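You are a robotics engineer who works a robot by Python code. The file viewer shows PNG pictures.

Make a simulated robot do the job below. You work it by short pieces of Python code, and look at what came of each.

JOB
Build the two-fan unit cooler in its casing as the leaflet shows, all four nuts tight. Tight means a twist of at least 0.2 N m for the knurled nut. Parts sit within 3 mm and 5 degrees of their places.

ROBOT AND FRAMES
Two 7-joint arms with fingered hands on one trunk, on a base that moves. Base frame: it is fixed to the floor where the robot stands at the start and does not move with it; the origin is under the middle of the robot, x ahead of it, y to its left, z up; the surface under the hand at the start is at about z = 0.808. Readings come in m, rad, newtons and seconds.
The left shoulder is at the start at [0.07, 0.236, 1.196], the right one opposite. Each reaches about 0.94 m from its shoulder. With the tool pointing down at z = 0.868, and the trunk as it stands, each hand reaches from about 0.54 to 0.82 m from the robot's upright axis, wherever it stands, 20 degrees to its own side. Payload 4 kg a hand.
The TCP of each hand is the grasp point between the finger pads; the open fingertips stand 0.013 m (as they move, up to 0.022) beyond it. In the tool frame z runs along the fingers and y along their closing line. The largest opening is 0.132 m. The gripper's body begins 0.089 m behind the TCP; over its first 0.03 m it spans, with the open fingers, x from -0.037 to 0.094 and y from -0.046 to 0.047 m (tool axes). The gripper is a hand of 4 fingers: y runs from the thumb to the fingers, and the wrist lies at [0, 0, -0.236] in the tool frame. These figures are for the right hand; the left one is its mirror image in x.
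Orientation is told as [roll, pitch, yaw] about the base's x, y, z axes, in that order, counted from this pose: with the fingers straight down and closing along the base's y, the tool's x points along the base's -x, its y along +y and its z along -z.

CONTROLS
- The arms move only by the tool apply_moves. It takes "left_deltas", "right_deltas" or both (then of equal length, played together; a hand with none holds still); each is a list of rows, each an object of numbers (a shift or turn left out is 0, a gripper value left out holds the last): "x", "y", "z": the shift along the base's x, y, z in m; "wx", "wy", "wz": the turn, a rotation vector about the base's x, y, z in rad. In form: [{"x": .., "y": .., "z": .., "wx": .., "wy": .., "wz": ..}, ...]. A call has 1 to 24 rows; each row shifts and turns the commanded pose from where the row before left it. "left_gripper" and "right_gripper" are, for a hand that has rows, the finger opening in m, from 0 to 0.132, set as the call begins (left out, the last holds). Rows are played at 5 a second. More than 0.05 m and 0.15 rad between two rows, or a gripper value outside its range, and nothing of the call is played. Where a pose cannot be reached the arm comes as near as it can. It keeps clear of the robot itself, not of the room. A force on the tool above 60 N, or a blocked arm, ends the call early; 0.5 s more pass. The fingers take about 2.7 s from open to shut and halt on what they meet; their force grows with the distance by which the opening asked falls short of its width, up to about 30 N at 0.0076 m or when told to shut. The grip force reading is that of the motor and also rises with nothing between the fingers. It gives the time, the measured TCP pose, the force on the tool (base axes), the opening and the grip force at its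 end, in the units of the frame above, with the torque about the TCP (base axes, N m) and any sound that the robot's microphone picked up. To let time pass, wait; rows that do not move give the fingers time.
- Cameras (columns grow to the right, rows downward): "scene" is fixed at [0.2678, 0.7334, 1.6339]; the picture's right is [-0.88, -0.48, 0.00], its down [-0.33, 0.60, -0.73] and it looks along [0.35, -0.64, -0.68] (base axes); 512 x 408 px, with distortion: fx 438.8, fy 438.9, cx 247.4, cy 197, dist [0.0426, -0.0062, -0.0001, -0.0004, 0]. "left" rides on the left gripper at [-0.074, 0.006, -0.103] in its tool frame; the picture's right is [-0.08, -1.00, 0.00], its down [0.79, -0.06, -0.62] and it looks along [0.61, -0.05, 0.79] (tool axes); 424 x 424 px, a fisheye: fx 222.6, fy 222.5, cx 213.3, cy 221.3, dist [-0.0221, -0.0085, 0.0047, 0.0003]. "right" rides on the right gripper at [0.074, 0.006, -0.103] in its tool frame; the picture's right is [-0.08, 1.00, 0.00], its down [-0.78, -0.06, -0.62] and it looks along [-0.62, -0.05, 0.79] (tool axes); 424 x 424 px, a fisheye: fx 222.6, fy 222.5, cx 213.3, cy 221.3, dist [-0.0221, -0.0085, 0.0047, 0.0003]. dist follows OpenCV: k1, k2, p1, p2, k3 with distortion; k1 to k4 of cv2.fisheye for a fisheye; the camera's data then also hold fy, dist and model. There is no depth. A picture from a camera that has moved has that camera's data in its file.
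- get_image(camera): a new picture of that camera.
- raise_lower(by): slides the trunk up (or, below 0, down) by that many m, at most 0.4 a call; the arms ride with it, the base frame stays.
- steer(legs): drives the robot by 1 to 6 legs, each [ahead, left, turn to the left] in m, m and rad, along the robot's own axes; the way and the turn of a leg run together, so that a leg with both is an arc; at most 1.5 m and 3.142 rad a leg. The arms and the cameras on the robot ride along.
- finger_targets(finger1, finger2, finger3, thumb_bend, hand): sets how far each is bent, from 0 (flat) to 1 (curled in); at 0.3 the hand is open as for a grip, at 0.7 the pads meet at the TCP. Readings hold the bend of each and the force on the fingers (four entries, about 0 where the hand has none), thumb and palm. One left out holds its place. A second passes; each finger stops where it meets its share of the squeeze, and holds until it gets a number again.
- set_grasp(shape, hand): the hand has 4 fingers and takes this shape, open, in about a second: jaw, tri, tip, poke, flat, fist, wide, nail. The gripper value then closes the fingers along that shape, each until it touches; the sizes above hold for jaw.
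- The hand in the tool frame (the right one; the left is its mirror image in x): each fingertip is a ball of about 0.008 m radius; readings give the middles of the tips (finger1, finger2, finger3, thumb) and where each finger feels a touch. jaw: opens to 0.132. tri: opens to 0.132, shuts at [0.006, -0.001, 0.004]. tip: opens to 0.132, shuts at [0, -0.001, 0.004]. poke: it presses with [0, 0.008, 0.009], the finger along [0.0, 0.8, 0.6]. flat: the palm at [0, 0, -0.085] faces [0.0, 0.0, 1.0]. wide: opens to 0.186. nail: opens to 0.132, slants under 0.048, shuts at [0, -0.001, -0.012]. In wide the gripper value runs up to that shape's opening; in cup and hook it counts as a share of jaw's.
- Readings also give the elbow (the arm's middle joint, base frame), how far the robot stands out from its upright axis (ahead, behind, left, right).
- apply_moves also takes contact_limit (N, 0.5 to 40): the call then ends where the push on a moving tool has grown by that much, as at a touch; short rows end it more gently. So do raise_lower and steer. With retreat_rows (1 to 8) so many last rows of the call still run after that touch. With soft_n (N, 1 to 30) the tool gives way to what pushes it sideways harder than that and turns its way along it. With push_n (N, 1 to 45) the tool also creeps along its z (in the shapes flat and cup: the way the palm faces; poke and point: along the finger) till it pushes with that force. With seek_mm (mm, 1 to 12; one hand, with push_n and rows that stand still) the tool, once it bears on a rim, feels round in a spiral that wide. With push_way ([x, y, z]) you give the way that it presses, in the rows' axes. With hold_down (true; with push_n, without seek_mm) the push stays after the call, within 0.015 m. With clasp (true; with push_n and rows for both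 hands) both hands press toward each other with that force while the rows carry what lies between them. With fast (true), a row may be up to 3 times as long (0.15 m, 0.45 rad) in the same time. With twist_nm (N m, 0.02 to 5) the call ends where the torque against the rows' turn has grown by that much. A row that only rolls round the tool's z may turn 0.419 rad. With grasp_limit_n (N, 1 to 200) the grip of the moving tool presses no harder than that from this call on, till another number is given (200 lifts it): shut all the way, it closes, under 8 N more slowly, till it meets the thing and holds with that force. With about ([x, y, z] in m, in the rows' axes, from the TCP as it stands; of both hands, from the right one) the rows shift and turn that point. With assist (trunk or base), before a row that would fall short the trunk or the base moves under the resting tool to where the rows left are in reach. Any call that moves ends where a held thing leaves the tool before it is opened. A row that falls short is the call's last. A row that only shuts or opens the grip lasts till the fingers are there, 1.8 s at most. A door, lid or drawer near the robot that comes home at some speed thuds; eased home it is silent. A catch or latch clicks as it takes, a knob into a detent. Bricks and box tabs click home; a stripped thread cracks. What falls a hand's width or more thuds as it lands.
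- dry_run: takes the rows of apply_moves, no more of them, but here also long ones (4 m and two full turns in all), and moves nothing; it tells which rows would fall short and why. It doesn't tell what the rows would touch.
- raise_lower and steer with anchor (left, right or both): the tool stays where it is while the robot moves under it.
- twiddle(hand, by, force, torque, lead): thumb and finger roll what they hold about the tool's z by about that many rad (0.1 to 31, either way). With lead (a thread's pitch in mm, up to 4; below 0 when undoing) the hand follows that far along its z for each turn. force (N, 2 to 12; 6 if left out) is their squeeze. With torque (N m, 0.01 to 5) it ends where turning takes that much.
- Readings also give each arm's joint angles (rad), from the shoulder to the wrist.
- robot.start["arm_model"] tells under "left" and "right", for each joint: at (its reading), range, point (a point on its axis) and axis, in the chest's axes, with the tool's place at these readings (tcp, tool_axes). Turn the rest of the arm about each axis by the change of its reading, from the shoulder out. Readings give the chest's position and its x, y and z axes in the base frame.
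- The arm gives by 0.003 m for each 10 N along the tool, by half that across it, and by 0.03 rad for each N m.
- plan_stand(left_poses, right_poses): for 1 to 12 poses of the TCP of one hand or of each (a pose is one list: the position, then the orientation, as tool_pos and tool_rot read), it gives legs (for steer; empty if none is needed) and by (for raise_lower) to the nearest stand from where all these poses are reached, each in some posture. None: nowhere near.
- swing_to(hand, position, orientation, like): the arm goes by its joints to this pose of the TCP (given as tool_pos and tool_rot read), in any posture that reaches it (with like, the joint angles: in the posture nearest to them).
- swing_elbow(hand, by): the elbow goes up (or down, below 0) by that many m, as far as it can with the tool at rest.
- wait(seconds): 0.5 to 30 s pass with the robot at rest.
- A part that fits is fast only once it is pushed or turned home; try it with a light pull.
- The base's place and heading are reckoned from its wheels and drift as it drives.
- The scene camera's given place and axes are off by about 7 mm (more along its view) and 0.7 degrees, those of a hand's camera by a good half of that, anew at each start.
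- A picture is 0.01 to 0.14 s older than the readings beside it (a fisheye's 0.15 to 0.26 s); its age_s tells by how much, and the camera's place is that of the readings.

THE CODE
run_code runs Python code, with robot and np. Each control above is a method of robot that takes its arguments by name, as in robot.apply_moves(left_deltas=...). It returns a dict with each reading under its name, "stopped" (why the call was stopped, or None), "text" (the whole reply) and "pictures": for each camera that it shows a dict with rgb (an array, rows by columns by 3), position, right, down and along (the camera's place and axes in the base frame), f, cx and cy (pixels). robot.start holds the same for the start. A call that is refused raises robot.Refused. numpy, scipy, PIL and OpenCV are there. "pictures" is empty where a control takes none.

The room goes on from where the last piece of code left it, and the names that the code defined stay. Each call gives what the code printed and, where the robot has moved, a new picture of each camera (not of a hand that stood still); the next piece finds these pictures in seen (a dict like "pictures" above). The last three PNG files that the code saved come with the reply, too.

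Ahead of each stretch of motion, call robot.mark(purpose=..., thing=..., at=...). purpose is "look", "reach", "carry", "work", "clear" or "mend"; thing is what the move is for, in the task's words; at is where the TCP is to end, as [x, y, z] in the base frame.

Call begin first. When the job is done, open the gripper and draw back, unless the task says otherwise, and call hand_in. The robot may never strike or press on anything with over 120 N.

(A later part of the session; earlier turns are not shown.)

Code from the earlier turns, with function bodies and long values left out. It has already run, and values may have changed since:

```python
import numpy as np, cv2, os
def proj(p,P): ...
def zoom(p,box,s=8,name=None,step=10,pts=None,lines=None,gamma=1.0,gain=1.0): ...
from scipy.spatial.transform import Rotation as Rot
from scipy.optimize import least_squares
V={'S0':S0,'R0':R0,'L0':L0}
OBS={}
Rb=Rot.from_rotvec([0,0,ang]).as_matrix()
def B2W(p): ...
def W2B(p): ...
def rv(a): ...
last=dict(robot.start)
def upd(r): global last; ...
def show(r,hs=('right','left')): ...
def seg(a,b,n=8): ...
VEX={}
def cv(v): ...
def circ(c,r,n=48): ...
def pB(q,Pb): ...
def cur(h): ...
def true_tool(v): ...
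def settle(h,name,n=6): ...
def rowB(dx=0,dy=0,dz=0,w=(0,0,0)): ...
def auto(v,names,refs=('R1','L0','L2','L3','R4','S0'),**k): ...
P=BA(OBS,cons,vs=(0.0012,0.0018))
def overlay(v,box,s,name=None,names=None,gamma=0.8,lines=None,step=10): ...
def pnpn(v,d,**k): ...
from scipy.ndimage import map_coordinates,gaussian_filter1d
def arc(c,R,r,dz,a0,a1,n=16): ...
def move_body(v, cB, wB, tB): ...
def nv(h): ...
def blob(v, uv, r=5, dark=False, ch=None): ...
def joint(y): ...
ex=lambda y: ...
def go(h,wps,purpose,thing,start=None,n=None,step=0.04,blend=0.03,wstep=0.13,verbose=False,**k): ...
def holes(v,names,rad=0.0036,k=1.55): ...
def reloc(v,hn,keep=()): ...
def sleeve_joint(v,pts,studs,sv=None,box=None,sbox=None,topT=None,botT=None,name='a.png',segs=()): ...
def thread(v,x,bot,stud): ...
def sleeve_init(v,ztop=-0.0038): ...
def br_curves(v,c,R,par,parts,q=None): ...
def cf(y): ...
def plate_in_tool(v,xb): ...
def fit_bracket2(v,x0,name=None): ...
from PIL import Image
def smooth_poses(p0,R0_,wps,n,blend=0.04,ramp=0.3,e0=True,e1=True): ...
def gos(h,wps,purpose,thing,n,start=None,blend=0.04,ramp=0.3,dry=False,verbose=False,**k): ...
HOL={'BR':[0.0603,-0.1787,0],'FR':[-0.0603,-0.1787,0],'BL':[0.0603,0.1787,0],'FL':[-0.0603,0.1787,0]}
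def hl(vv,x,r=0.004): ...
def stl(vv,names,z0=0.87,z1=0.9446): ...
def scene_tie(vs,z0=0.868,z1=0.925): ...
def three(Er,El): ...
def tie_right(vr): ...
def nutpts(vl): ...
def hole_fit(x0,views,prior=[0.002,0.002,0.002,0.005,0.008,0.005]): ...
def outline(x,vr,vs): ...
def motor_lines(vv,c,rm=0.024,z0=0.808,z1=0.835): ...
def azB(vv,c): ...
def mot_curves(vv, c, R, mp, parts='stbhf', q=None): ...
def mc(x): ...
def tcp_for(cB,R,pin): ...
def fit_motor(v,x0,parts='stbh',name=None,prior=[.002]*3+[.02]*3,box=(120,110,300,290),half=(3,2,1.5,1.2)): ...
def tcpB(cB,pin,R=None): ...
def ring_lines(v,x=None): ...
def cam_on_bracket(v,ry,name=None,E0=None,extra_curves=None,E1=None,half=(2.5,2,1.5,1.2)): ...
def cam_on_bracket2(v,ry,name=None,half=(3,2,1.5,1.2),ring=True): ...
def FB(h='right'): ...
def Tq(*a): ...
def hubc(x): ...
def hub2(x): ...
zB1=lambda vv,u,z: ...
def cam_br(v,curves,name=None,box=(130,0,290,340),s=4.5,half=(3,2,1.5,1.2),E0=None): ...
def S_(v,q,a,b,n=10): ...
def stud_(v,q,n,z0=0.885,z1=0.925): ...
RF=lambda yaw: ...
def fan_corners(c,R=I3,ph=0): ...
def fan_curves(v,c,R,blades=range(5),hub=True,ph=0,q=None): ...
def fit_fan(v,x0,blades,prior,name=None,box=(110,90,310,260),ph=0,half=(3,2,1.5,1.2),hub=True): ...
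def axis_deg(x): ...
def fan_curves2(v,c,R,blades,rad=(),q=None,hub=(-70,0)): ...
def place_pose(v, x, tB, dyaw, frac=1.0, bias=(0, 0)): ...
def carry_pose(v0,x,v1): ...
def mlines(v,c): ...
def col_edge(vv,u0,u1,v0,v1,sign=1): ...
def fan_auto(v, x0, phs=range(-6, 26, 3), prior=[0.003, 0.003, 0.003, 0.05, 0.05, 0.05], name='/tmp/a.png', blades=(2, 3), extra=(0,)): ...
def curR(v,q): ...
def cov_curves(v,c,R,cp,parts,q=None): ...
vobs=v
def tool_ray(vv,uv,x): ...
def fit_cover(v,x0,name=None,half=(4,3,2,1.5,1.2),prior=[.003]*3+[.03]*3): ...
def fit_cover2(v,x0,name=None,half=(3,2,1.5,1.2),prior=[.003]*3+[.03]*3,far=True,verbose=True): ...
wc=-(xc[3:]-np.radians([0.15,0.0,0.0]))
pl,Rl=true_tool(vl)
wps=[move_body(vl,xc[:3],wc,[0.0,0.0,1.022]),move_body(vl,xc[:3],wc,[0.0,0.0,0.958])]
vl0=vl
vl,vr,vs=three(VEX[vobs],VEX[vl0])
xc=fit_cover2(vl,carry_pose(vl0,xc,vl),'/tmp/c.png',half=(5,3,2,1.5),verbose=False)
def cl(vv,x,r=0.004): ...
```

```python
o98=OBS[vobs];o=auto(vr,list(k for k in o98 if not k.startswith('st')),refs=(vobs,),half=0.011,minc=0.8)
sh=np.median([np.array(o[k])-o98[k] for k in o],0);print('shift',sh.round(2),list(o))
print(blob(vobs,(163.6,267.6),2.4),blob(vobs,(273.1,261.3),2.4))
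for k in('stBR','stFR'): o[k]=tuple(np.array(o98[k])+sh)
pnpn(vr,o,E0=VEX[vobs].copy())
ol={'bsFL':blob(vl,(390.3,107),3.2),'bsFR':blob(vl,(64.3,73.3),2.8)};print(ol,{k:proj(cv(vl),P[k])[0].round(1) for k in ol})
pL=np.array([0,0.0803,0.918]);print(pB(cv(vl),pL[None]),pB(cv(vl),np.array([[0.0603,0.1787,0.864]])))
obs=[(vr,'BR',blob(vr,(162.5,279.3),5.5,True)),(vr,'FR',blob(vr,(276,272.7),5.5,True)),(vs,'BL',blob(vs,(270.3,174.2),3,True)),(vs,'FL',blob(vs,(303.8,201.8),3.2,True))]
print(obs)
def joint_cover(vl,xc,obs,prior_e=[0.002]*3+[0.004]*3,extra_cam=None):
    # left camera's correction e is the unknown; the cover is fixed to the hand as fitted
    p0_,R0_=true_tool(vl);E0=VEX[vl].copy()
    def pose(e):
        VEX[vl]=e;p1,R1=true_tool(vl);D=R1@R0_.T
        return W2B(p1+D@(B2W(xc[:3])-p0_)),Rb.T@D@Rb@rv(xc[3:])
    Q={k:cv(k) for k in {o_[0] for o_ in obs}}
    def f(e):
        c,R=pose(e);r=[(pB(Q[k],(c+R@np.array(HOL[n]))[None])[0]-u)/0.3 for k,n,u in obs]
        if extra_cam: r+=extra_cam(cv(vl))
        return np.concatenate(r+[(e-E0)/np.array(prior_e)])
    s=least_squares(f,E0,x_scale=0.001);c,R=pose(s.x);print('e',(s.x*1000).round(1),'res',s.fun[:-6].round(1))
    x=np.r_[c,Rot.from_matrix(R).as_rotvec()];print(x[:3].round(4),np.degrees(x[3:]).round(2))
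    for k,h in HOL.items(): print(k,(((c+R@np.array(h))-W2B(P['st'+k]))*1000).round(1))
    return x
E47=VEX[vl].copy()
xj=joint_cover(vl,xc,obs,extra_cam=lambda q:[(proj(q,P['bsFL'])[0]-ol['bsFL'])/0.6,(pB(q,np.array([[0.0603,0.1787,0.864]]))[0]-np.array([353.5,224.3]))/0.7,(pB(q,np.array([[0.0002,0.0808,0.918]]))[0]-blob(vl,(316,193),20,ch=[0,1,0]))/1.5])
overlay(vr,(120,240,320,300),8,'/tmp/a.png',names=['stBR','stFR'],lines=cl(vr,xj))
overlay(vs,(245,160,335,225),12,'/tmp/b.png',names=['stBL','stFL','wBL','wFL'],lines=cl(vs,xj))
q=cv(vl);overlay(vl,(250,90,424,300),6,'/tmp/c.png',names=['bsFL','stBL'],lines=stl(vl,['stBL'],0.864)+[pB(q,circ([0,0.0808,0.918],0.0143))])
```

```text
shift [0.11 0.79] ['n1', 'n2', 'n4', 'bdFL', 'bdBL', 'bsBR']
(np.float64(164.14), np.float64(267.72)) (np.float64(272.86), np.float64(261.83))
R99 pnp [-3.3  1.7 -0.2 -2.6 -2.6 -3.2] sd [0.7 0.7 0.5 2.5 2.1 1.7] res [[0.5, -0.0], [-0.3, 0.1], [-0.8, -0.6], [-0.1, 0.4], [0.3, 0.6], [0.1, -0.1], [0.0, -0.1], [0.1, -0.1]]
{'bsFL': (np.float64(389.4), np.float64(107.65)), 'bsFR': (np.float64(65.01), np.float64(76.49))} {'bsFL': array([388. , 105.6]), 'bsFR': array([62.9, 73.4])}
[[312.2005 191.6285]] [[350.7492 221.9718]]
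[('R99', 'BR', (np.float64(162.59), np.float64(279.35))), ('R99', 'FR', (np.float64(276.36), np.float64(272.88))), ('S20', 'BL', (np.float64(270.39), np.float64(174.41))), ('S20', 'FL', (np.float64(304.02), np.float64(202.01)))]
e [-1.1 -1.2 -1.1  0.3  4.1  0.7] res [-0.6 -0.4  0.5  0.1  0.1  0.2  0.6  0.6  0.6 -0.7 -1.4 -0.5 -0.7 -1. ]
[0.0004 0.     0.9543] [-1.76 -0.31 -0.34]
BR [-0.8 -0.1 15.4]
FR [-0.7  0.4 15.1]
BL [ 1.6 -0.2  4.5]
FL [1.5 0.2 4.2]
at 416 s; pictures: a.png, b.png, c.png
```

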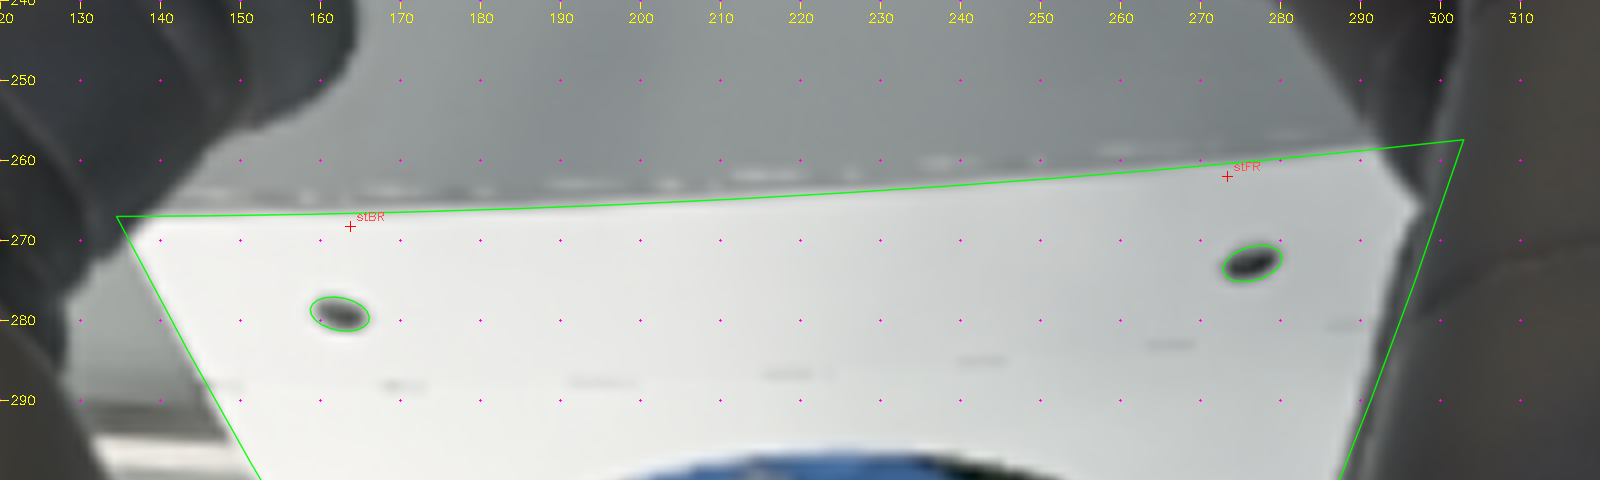

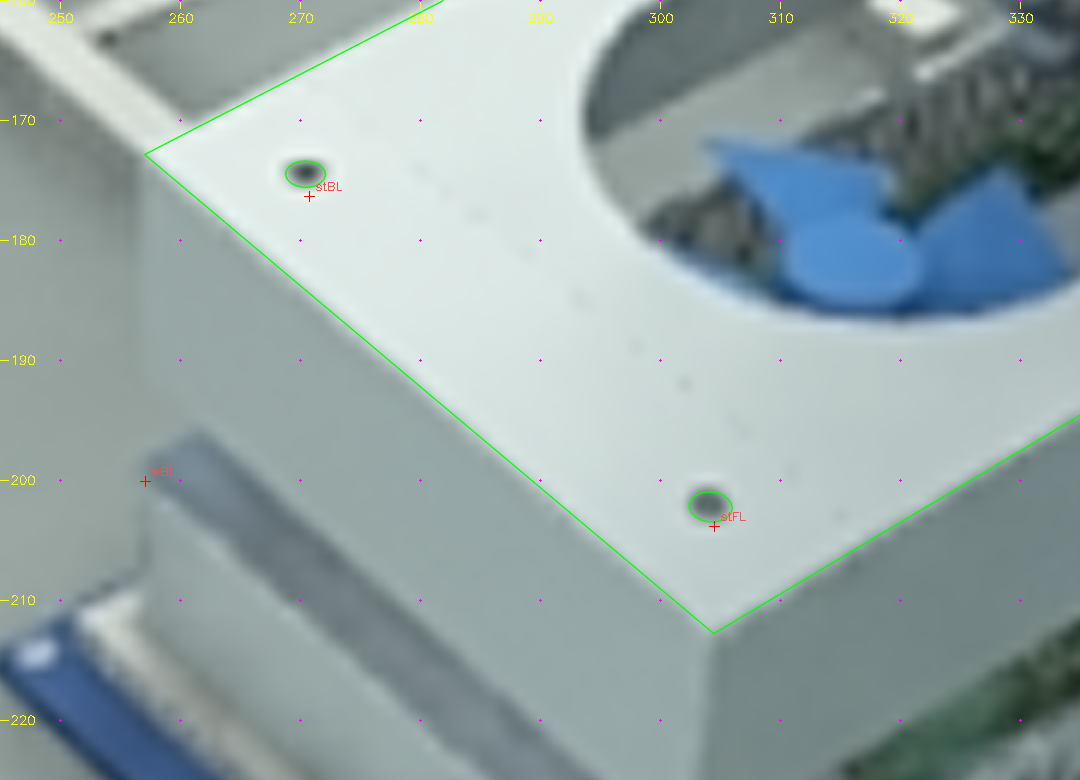

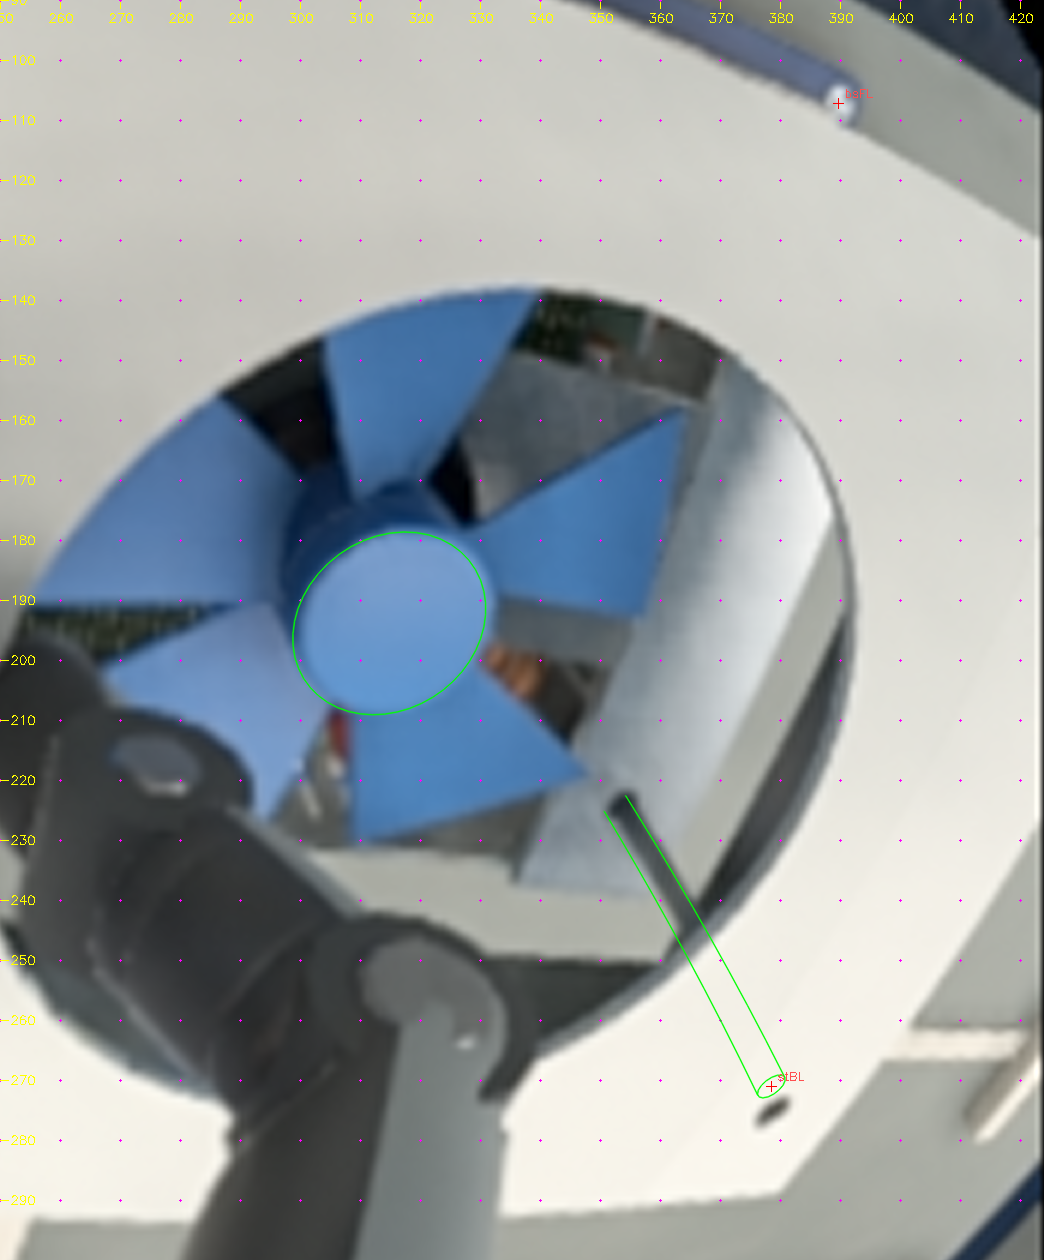

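```python
g=np.asarray(V[vl]['rgb'],float).mean(2)
def dark_mid(row,u0,u1):
    t=np.arange(u0,u1,0.1);p=map_coordinates(g,[np.full_like(t,row),t],order=3);d=np.gradient(gaussian_filter1d(p,3));i=p.argmin();return (t[:i][d[:i].argmin()]+t[i:][d[i:].argmax()])/2
pts=[(dark_mid(r_,353.8+(r_-224.3)*0.6-5,353.8+(r_-224.3)*0.6+5),r_) for r_ in(228,231,234,237,240)];print(np.round(pts,2).tolist())
zoom(V[vl],(35,185,85,235),16,'/tmp/a.png',lines=stl(vl,['stBR'],0.864),gamma=0.7)
def line_res(q,n,pts):
    c=W2B(P[n]);L=pB(q,np.array([[c[0],c[1],z] for z in np.linspace(0.86,0.95,60)]));o=[]
    for u in pts:
        i=np.linalg.norm(L-u,axis=1).argmin();i=min(i,58);d=L[i+1]-L[i];d/=np.linalg.norm(d);o.append((u[0]-L[i][0])*d[1]-(u[1]-L[i][1])*d[0])
    return np.array(o)
VEX[vl]=E47.copy()
xj=joint_cover(vl,xc,obs,extra_cam=lambda q:[(proj(q,P['bsFL'])[0]-ol['bsFL'])/0.8,line_res(q,'stBL',np.array(pts))/0.5])
```

```text
[[355.92, 228.0], [357.87, 231.0], [359.67, 234.0], [361.17, 237.0], [364.32, 240.0]]
e [-0.9 -1.3 -1.1 -1.3  2.5 -1.9] res [-1.  -0.4  0.7  0.  -0.2 -0.7 -0.2  0.   1.  -1.5 -0.1  0.2  0.2 -0.2  2.2]
[ 0.0008 -0.0003  0.9544] [-1.81 -0.43 -0.49]
BR [-0.8 -0.5 15.8]
FR [-0.7  0.2 15.2]
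BL [ 2.5 -0.7  4.6]
FL [2.4 0.  3.9]
at 416 s; pictures: a.png
```

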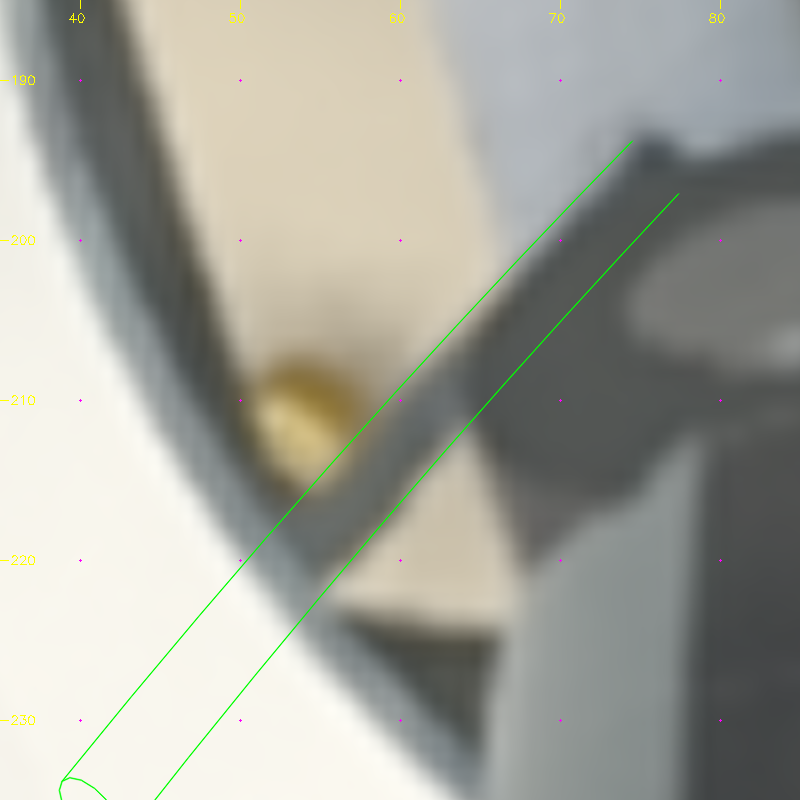

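```python
xj=np.r_[0.0006,-0.0002,0.9543,np.radians([-1.78,-0.37,-0.43])]
pl,Rl=true_tool(vl)
r=gos('left',[move_body(vl,xj[:3],-xj[3:],[0,0,0.9512])],'carry','cover',4,start=(pl,Rl),ramp=0.5)
vl0=vl;vl,vr,vs=three(VEX[vr],VEX[vl0]);print(vl,vr,vs);show(last,('left',))
xc=fit_cover2(vl,carry_pose(vl0,xj,vl),None,half=(5,3,2,1.5),verbose=False)
def tie_r(vr):
    o=auto(vr,list(k for k in o98 if not k.startswith('st')),refs=(vobs,),half=0.011,minc=0.8)
    sh=np.median([np.array(o[k])-o98[k] for k in o],0);print('shift',sh.round(2))
    for k in('stBR','stFR'): o[k]=tuple(np.array(o98[k])+sh)
    pnpn(vr,o,E0=VEX[vr].copy(),verbose=False)
tie_r(vr)
def hobs(x,lst): return [(vv,k,blob(vv,pB(cv(vv),(x[:3]+rv(x[3:])@np.array(HOL[k]))[None])[0],r_,True)) for vv,k,r_ in lst]
obs=hobs(xc,[(vr,'BR',5.5),(vr,'FR',5.5),(vs,'BL',3),(vs,'FL',3.2)]);print([(a,b,np.round(c,1).tolist()) for a,b,c in obs])
def stud_pts(vl,zs=(0.870,0.876,0.882,0.888)):
    global g;g=np.asarray(V[vl]['rgb'],float).mean(2);c=W2B(P['stBL']);U=pB(cv(vl),np.array([[c[0],c[1],z] for z in zs]))
    return np.array([(dark_mid(u[1],u[0]-5,u[0]+5),u[1]) for u in U])
pts=stud_pts(vl);print(pts.round(1).tolist())
xj=joint_cover(vl,xc,obs,extra_cam=lambda q:[line_res(q,'stBL',pts)/0.6])
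overlay(vr,(120,240,320,300),8,'/tmp/a.png',names=['stBR','stFR'],lines=cl(vr,xj))
overlay(vs,(245,160,335,225),12,'/tmp/b.png',names=['stBL','stFL','wBL','wFL'],lines=cl(vs,xj))
q=cv(vl);overlay(vl,(250,90,424,300),6,'/tmp/c.png',names=['bsFL','stBL'],lines=stl(vl,['stBL'],0.864)+[pB(q,circ([0,0.0808,0.918],0.0143))])
```

```text
(4, np.float64(0.0011), np.float64(0.012))
t 416.8 stopped: None
  left B [-0.0009 -0.0013  0.9555] rpyB [   2.53   -0.46 -179.42] F [0.5, 0.3, -7.9] T [0.01, -0.01, -0.01] open 0.0387 gf 12.6
     q [1.831, 0.063, -1.911, 1.777, -1.157, 0.192, 1.614] bend [0.57, 0.6, 0.57, 0.58] ff [4.5, 3.1, 4.5, 0.0, 10.9, 0.1]
  | left_touch: [[-0.0252, 0.0244, 0.0051], [-0.0003, 0.0179, 0.0063], [0.0255, 0.0251, 0.0053], [-0.0002, -0.0226, 0.0046]] | left joints allow a turn about the tool's z of: [4.538, -1.396]
L48 R100 S21
t 417.3 stopped: None
  left B [-0.0007 -0.0016  0.9554] rpyB [   2.57   -0.46 -179.43] F [-1.0, -0.6, -7.0] T [-0.01, -0.02, 0.03] open 0.0387 gf 12.8
     q [1.831, 0.063, -1.911, 1.775, -1.155, 0.19, 1.614] bend [0.57, 0.6, 0.57, 0.58] ff [4.6, 3.1, 4.5, 0.0, 10.9, 0.0]
  | left_mean force: [0.26, -0.05, -7.17] | left_touch: [[-0.0263, 0.0243, 0.0049], [-0.0001, 0.0182, 0.0063], [0.0262, 0.0246, 0.0048], [0.0005, -0.0228, 0.0041]] | right_mean force: [0.53, 0.14, -0.32]
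L48 cover [-0.001  -0.001   0.9511] [-1.02 -0.35  0.03] in tool [ 0.0001 -0.0026  0.003 ] rel [-1.67 -0.9  -0.46] holes [[-0.2, 0.5], [0.3, 0.2]]
shift [0.09 0.8 ]
[('R100', 'BR', [162.8, 274.7]), ('R100', 'FR', [275.0, 267.9]), ('S21', 'BL', [271.1, 175.4]), ('S21', 'FL', [305.2, 202.8])]
[[353.0, 228.1], [355.0, 231.1], [356.9, 234.2], [358.8, 237.4]]
e [-0.2 -1.4 -1.5 -1.8  2.3 -2.2] res [-0.6 -0.2  0.6 -0.1 -0.1 -0.5 -0.4  0.4  0.1  0.2  0.2  0.3]
[-0.0003 -0.0009  0.9507] [-1.04 -0.38  0.01]
BR [-0.4 -0.7  9.6]
FR [-0.2 -1.   9.2]
BL [-0.1 -0.7  3.2]
FL [-0.3 -1.   2.7]
at 417 s; pictures: scene, left, a.png, b.png, c.png
```

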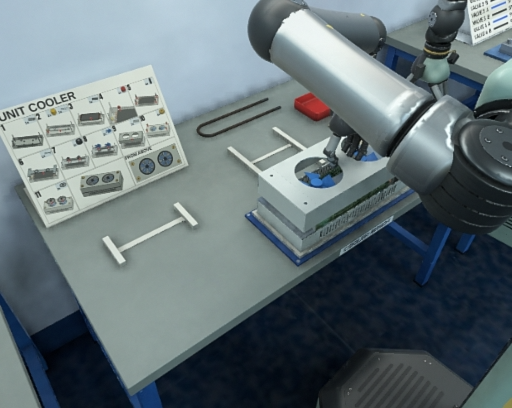

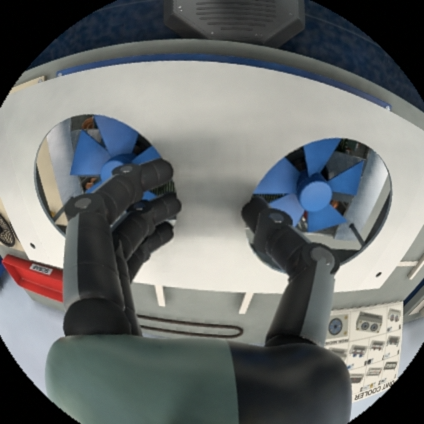

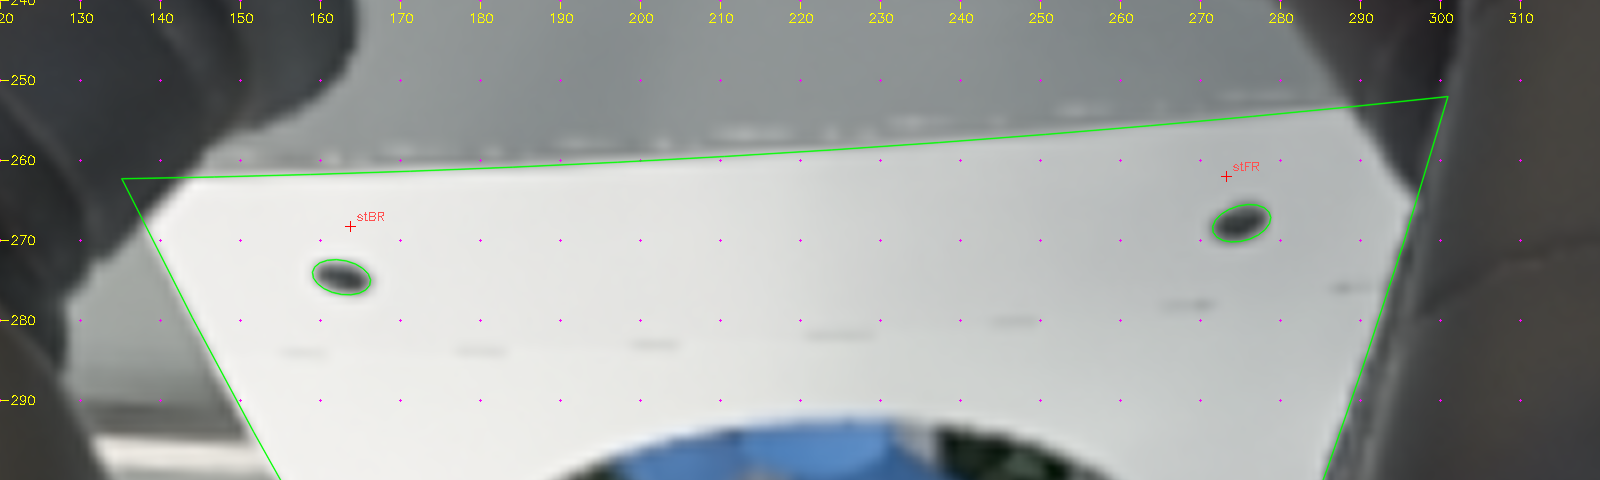

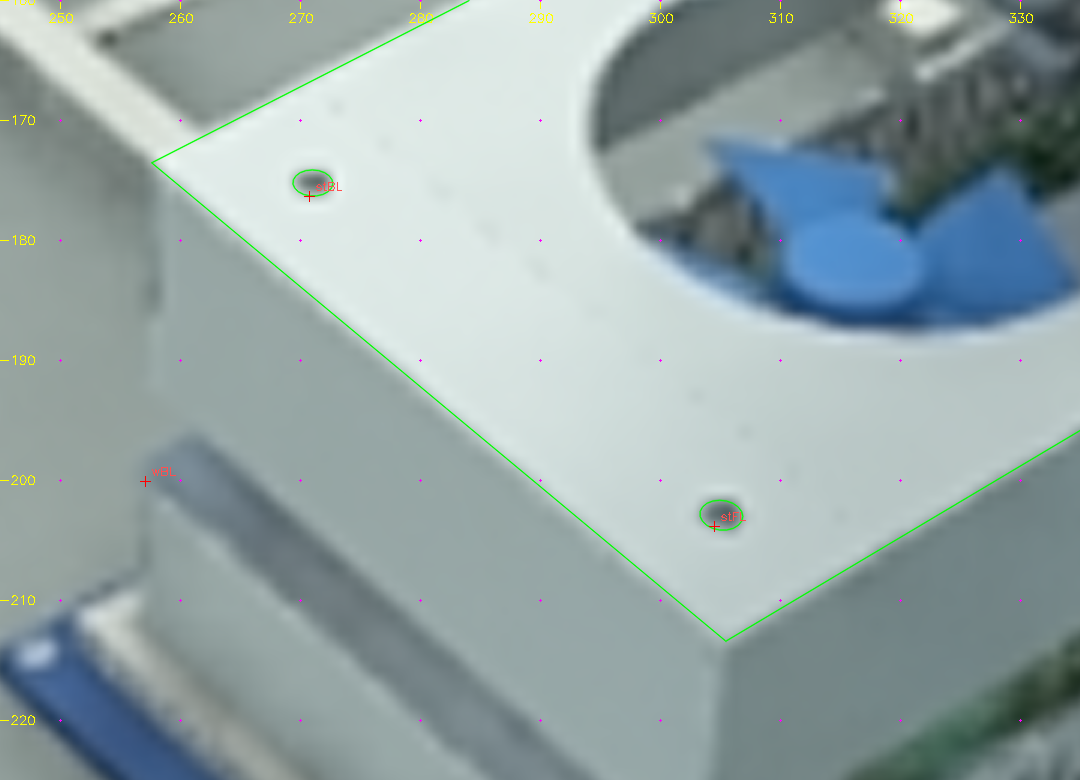

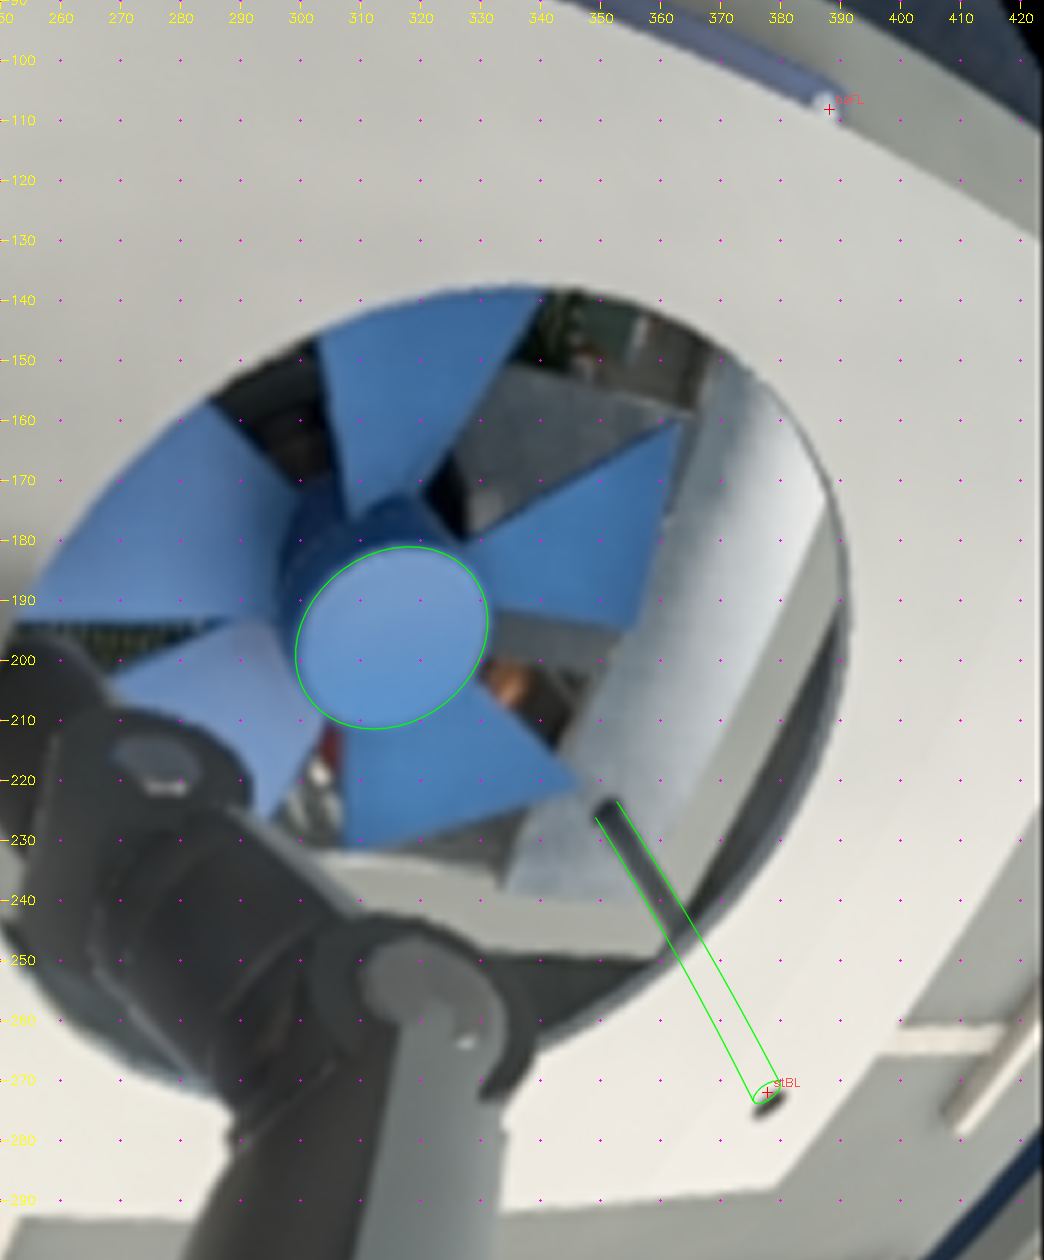

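```python
rows=[rowB(dx=0.00025,dy=0.0008,dz=-0.0003,w=(0.004,0.002,0)),rowB(dz=-0.002,w=(0.004,0.002,0)),rowB(dz=-0.003,w=(0.003,0,0)),rowB(dz=-0.003),rowB(dz=-0.003),rowB(dz=-0.003)]
r=upd(robot.apply_moves(left_deltas=rows,contact_limit=3));show(r,('left',))
vl0=vl;vl,vr,vs=three(VEX[vr],VEX[vl0]);print(vl,vr,vs);show(last,('left',))
xc=fit_cover2(vl,carry_pose(vl0,xj,vl),None,half=(5,3,2,1.5),verbose=False);tie_r(vr)
overlay(vr,(120,230,320,300),8,'/tmp/a.png',names=['stBR','stFR'],lines=cl(vr,xc))
overlay(vs,(245,160,335,235),12,'/tmp/b.png',names=['stBL','stFL','wBL','wFL'],lines=cl(vs,xc))
```

```text
t 418.9 stopped: None
  left B [ 0.0006 -0.0016  0.9408] rpyB [   1.77   -0.63 -179.49] F [-0.6, -0.1, -6.7] T [0.01, -0.01, 0.02] open 0.0388 gf 13.4
     q [1.806, 0.047, -1.932, 1.754, -1.152, 0.175, 1.606] bend [0.57, 0.6, 0.57, 0.58] ff [5.0, 3.8, 4.2, 0.0, 11.4, 0.1]
  | left_touch: [[-0.0271, 0.0239, 0.0056], [0.0001, 0.0178, 0.004], [0.0261, 0.0245, 0.0056], [0.0005, -0.0228, 0.0047]] | left joints allow a turn about the tool's z of: [4.363, -1.396]
L49 R101 S22
t 419.4 stopped: None
  left B [ 0.0004 -0.0013  0.9406] rpyB [   1.78   -0.61 -179.49] F [0.0, 0.2, -7.0] T [-0.02, 0.01, 0.04] open 0.0388 gf 13.0
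     q [1.806, 0.049, -1.932, 1.756, -1.152, 0.175, 1.606] bend [0.57, 0.6, 0.57, 0.58] ff [4.9, 3.8, 4.2, 0.0, 11.5, 0.0]
  | left_mean force: [-0.02, -0.2, -7.7] | left_touch: [[-0.0266, 0.0245, 0.0045], [-0.0001, 0.018, 0.0052], [0.0261, 0.0251, 0.0049], [0.0, -0.0234, 0.0044]] | right_mean force: [0.02, 0.49, -0.11]
L49 cover [ 0.0008 -0.0006  0.936 ] [-0.69 -0.56 -0.18] in tool [ 0.0001 -0.0026  0.0028] rel [-1.24 -1.24 -0.58] holes [[0.3, -0.5], [-0.5, -1.2]]
shift [0.07 0.82]
at 419 s; pictures: scene, left, a.png, b.png
```

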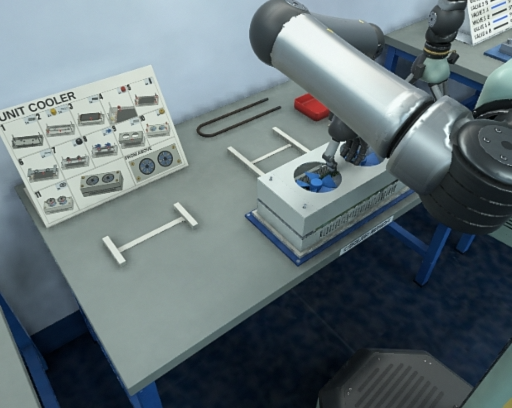

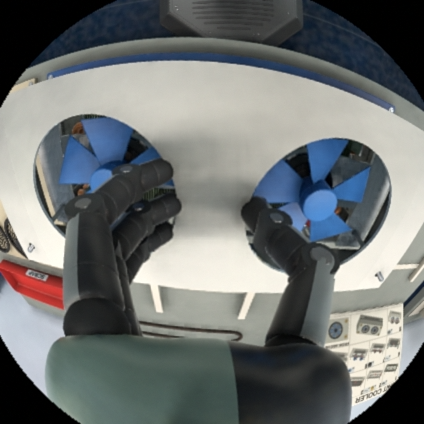

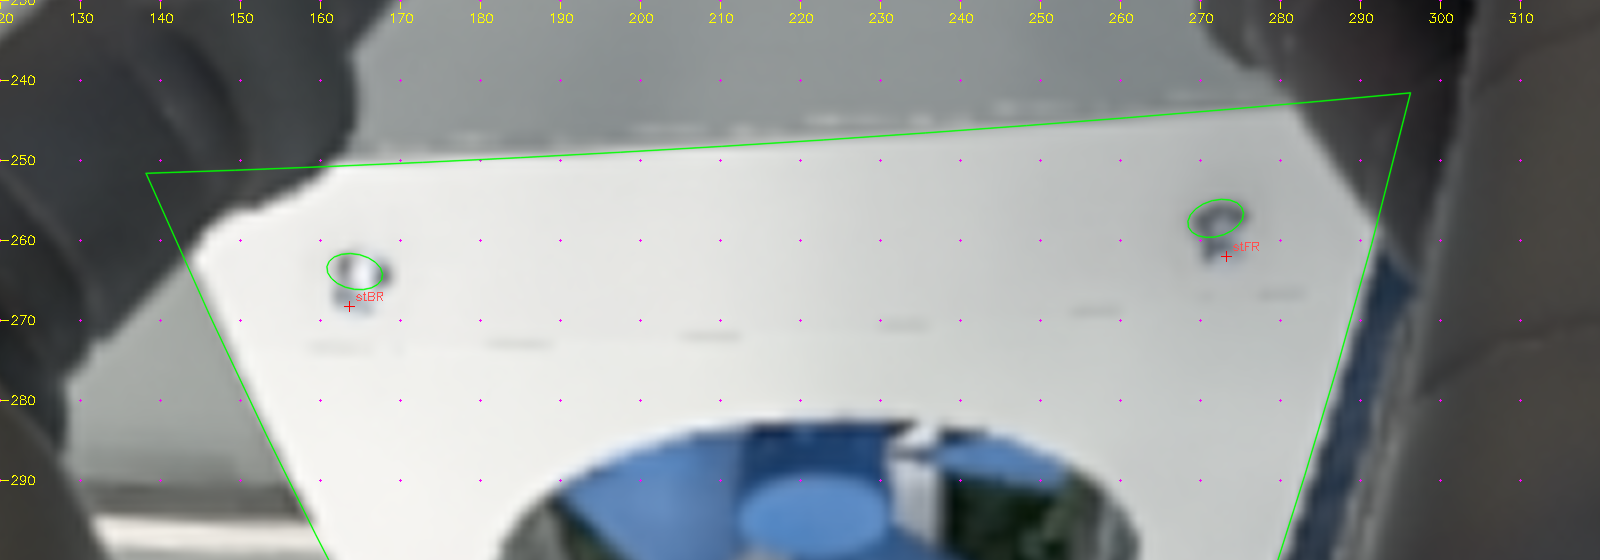

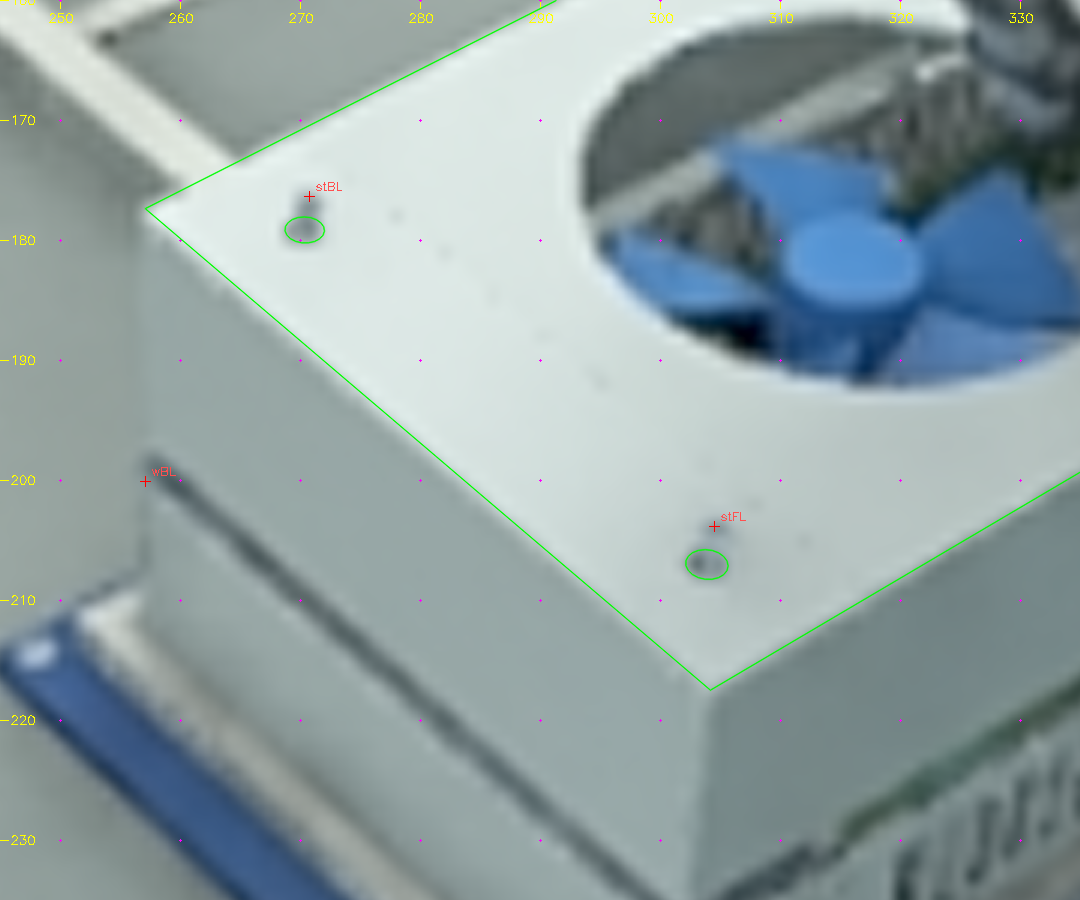

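```python
rows=[rowB(dx=-0.0003,dy=0.0003,dz=-0.003,w=(0.004,0.003,0))]+[rowB(dz=-0.003)]*3+[rowB(dz=-0.002)]*4
r=upd(robot.apply_moves(left_deltas=rows,contact_limit=8));show(r,('left',))
vl0=vl;vl,vr,vs=three(VEX[vr],VEX[vl0]);print(vl,vr,vs);show(last,('left',))
xc=fit_cover2(vl,carry_pose(vl0,xc,vl),None,half=(5,3,2,1.5),verbose=False);tie_r(vr)
overlay(vr,(120,190,320,300),8,'/tmp/a.png',names=['stBR','stFR'],lines=cl(vr,xc))
overlay(vs,(245,160,365,255),10,'/tmp/b.png',names=['stBL','stFL','wBL','wFL'],lines=cl(vs,xc))
```

```text
t 420.9 stopped: stopped in row 5 (left hand): the force on the tool changed by as much as was asked; the commanded pose now lies on the row's line, as far along as the tool got
  left B [ 0.0006 -0.001   0.9345] rpyB [   1.38   -1.04 -179.46] F [0.4, 0.0, -3.7] T [0.01, -0.06, 0.05] open 0.0393 gf 12.5
     q [1.794, 0.038, -1.939, 1.735, -1.155, 0.176, 1.595] bend [0.57, 0.6, 0.57, 0.58] ff [5.3, 4.0, 4.1, 0.1, 12.6, 0.0]
  | left_touch: [[-0.0258, 0.0244, 0.0041], [0.0, 0.0174, 0.0046], [0.0262, 0.025, 0.0048], [-0.0002, -0.0236, 0.0036]] | left joints allow a turn about the tool's z of: [4.363, -1.396] | stopped in row 5 (left hand): the force on the tool changed by as much as was asked; the commanded pose now lies on the row's line, as far along as the tool got
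L50 R102 S23
t 421.4 stopped: None
  left B [ 0.0006 -0.001   0.9345] rpyB [   1.38   -1.05 -179.45] F [-0.2, 1.9, -3.9] T [0.07, -0.05, 0.01] open 0.0393 gf 12.8
     q [1.794, 0.038, -1.939, 1.735, -1.154, 0.176, 1.595] bend [0.57, 0.6, 0.57, 0.58] ff [5.2, 4.1, 4.1, 0.0, 12.6, 0.0]
  | left_mean force: [-0.06, 0.72, -4.46] | left_touch: [[-0.0256, 0.0237, 0.0055], [0.0002, 0.0178, 0.0058], [0.0258, 0.0247, 0.005], [-0.0004, -0.0229, 0.0042]] | right_mean force: [-0.19, 0.48, -0.11]
L50 cover [ 0.0009 -0.0003  0.9304] [ 0.3  -0.3  -0.06] in tool [ 0.     -0.0026  0.0024] rel [-1.83 -1.42 -0.49] holes [[0.2, -0.1], [-0.7, -1.2]]
shift [0.07 0.75]
at 421 s; pictures: scene, left, a.png, b.png
```

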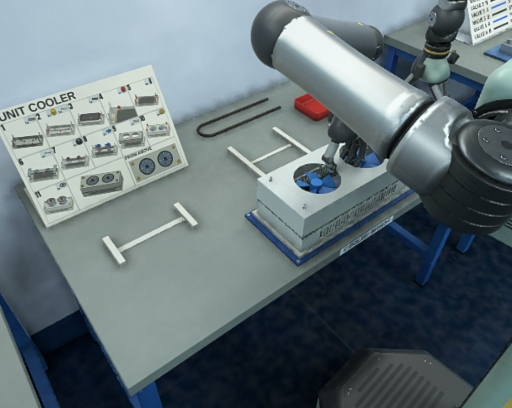

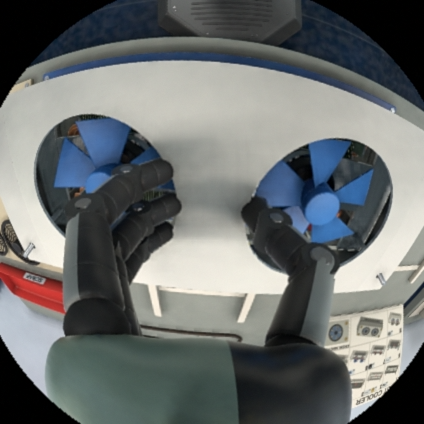

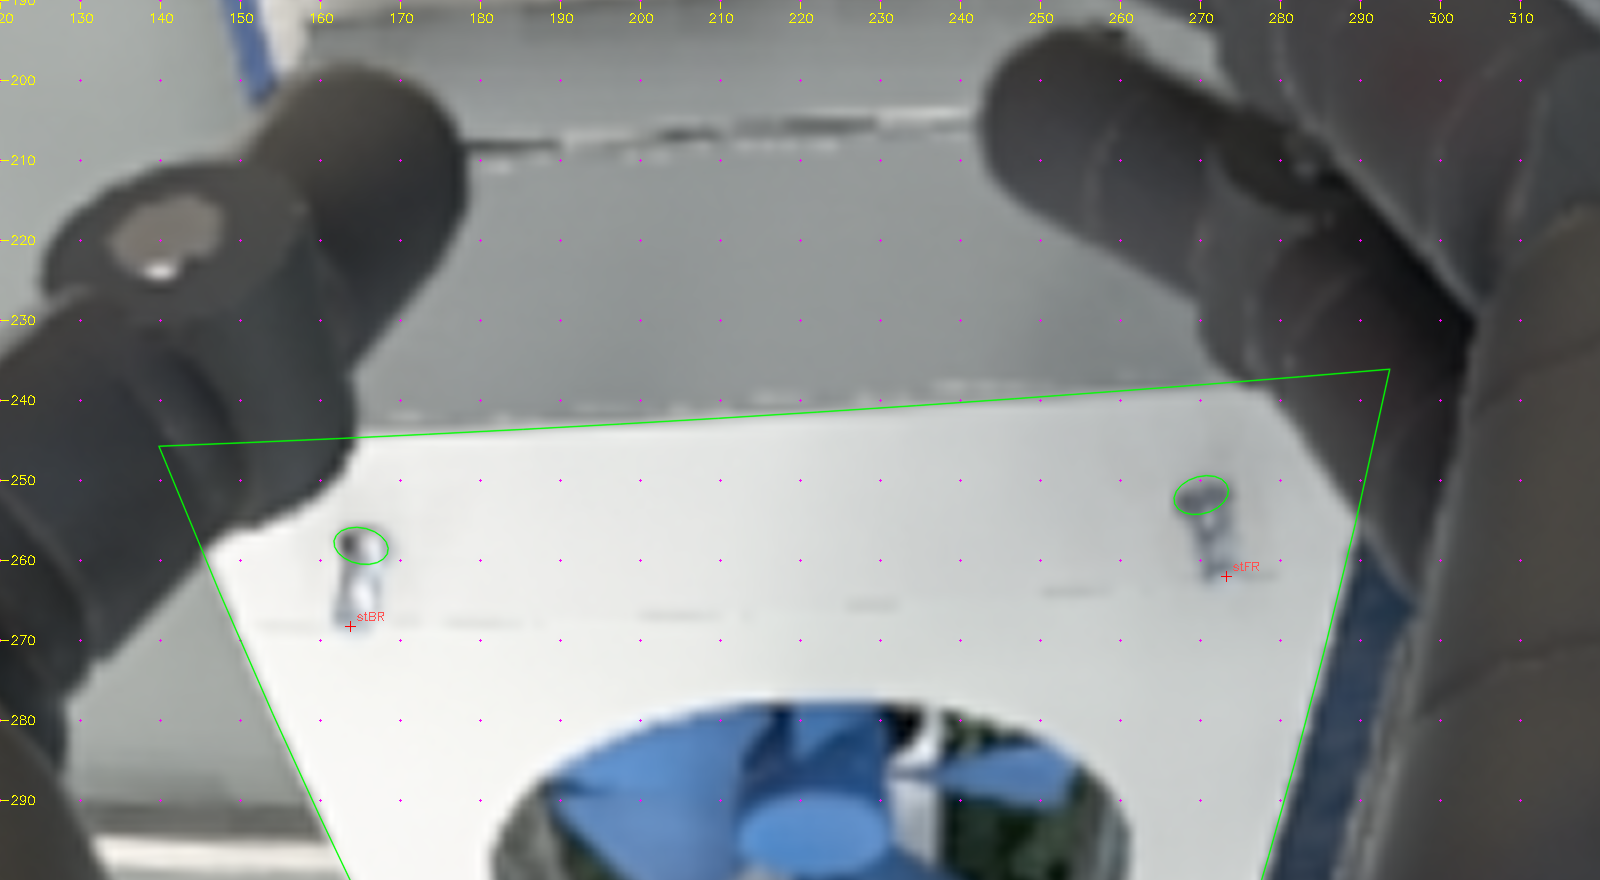

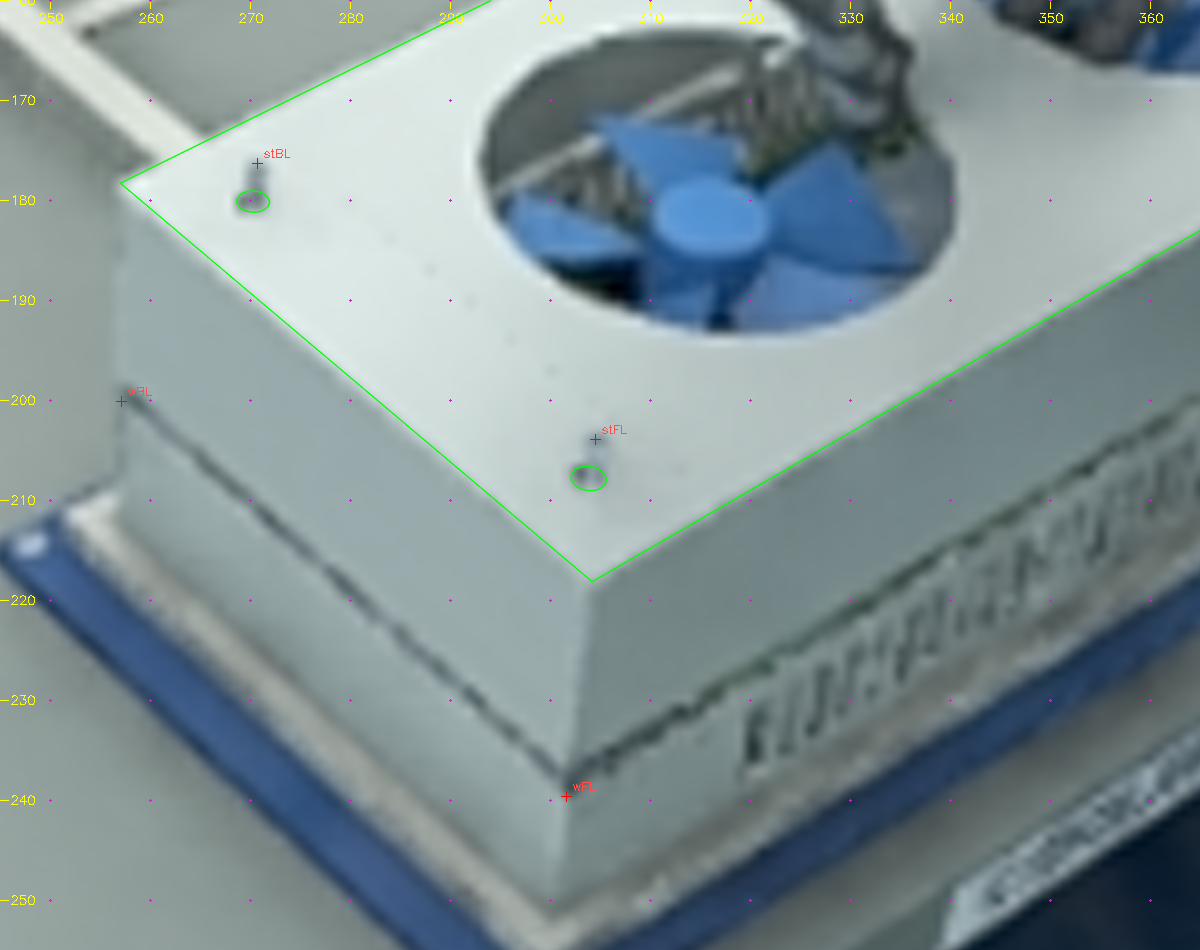

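```python
def z_on_vertical(vv,xy,uv):
    zs=np.linspace(0.78,0.96,361);U=pB(cv(vv),np.array([[xy[0],xy[1],z] for z in zs]));d=np.linalg.norm(U-np.array(uv),axis=1);return zs[d.argmin()].round(4),d.min().round(2)
VEX['S18']=VEX['S15'].copy()
print('table: cover corner top/bottom',z_on_vertical('S18',(0.0051-0.0851,0.4561+0.2004),(75+310/7,195+1080/7)),z_on_vertical('S18',(0.0051-0.0851,0.4561+0.2004),(75+343/7,195+1188/7)))
print('other corner',z_on_vertical('S18',(0.0051-0.0851,0.4561-0.2004),(75+1450/7,195+380/7)),z_on_vertical('S18',(0.0051-0.0851,0.4561-0.2004),(75+1441/7,195+497/7)))
print('now',z_on_vertical(vs,(-0.0851,0.2004),(304.2,218.3)),z_on_vertical(vs,(-0.0851,0.2004),(301.8,237.0)))
print('right end',z_on_vertical(vr,(0,-0.2004),(218,208.3)),z_on_vertical(vr,(0,-0.2004),(220,241.2)),pB(cv(vr),np.array([[0,-0.2004,0.864],[0,-0.2004,0.8605]])))
a=zoom(V['S18'],(105,335,145,375),16,gamma=0.8);b=zoom(V[vs],(285,212,325,252),16,gamma=0.8);c=zoom(V['S18'],(262,235,302,275),16,gamma=0.8);Image.fromarray(np.hstack([a,c,b])).save('/tmp/a.png')
```

```text
table: cover corner top/bottom (np.float64(0.8605), np.float64(0.69)) (np.float64(0.8025), np.float64(0.53))
other corner (np.float64(0.8605), np.float64(0.15)) (np.float64(0.8), np.float64(0.1))
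now (np.float64(0.9315), np.float64(0.24)) (np.float64(0.8695), np.float64(0.32))
right end (np.float64(0.868), np.float64(2.15)) (np.float64(0.928), np.float64(3.45)) [[215.8122 206.6167]
 [215.7783 205.0789]]
at 421 s; pictures: a.png
```

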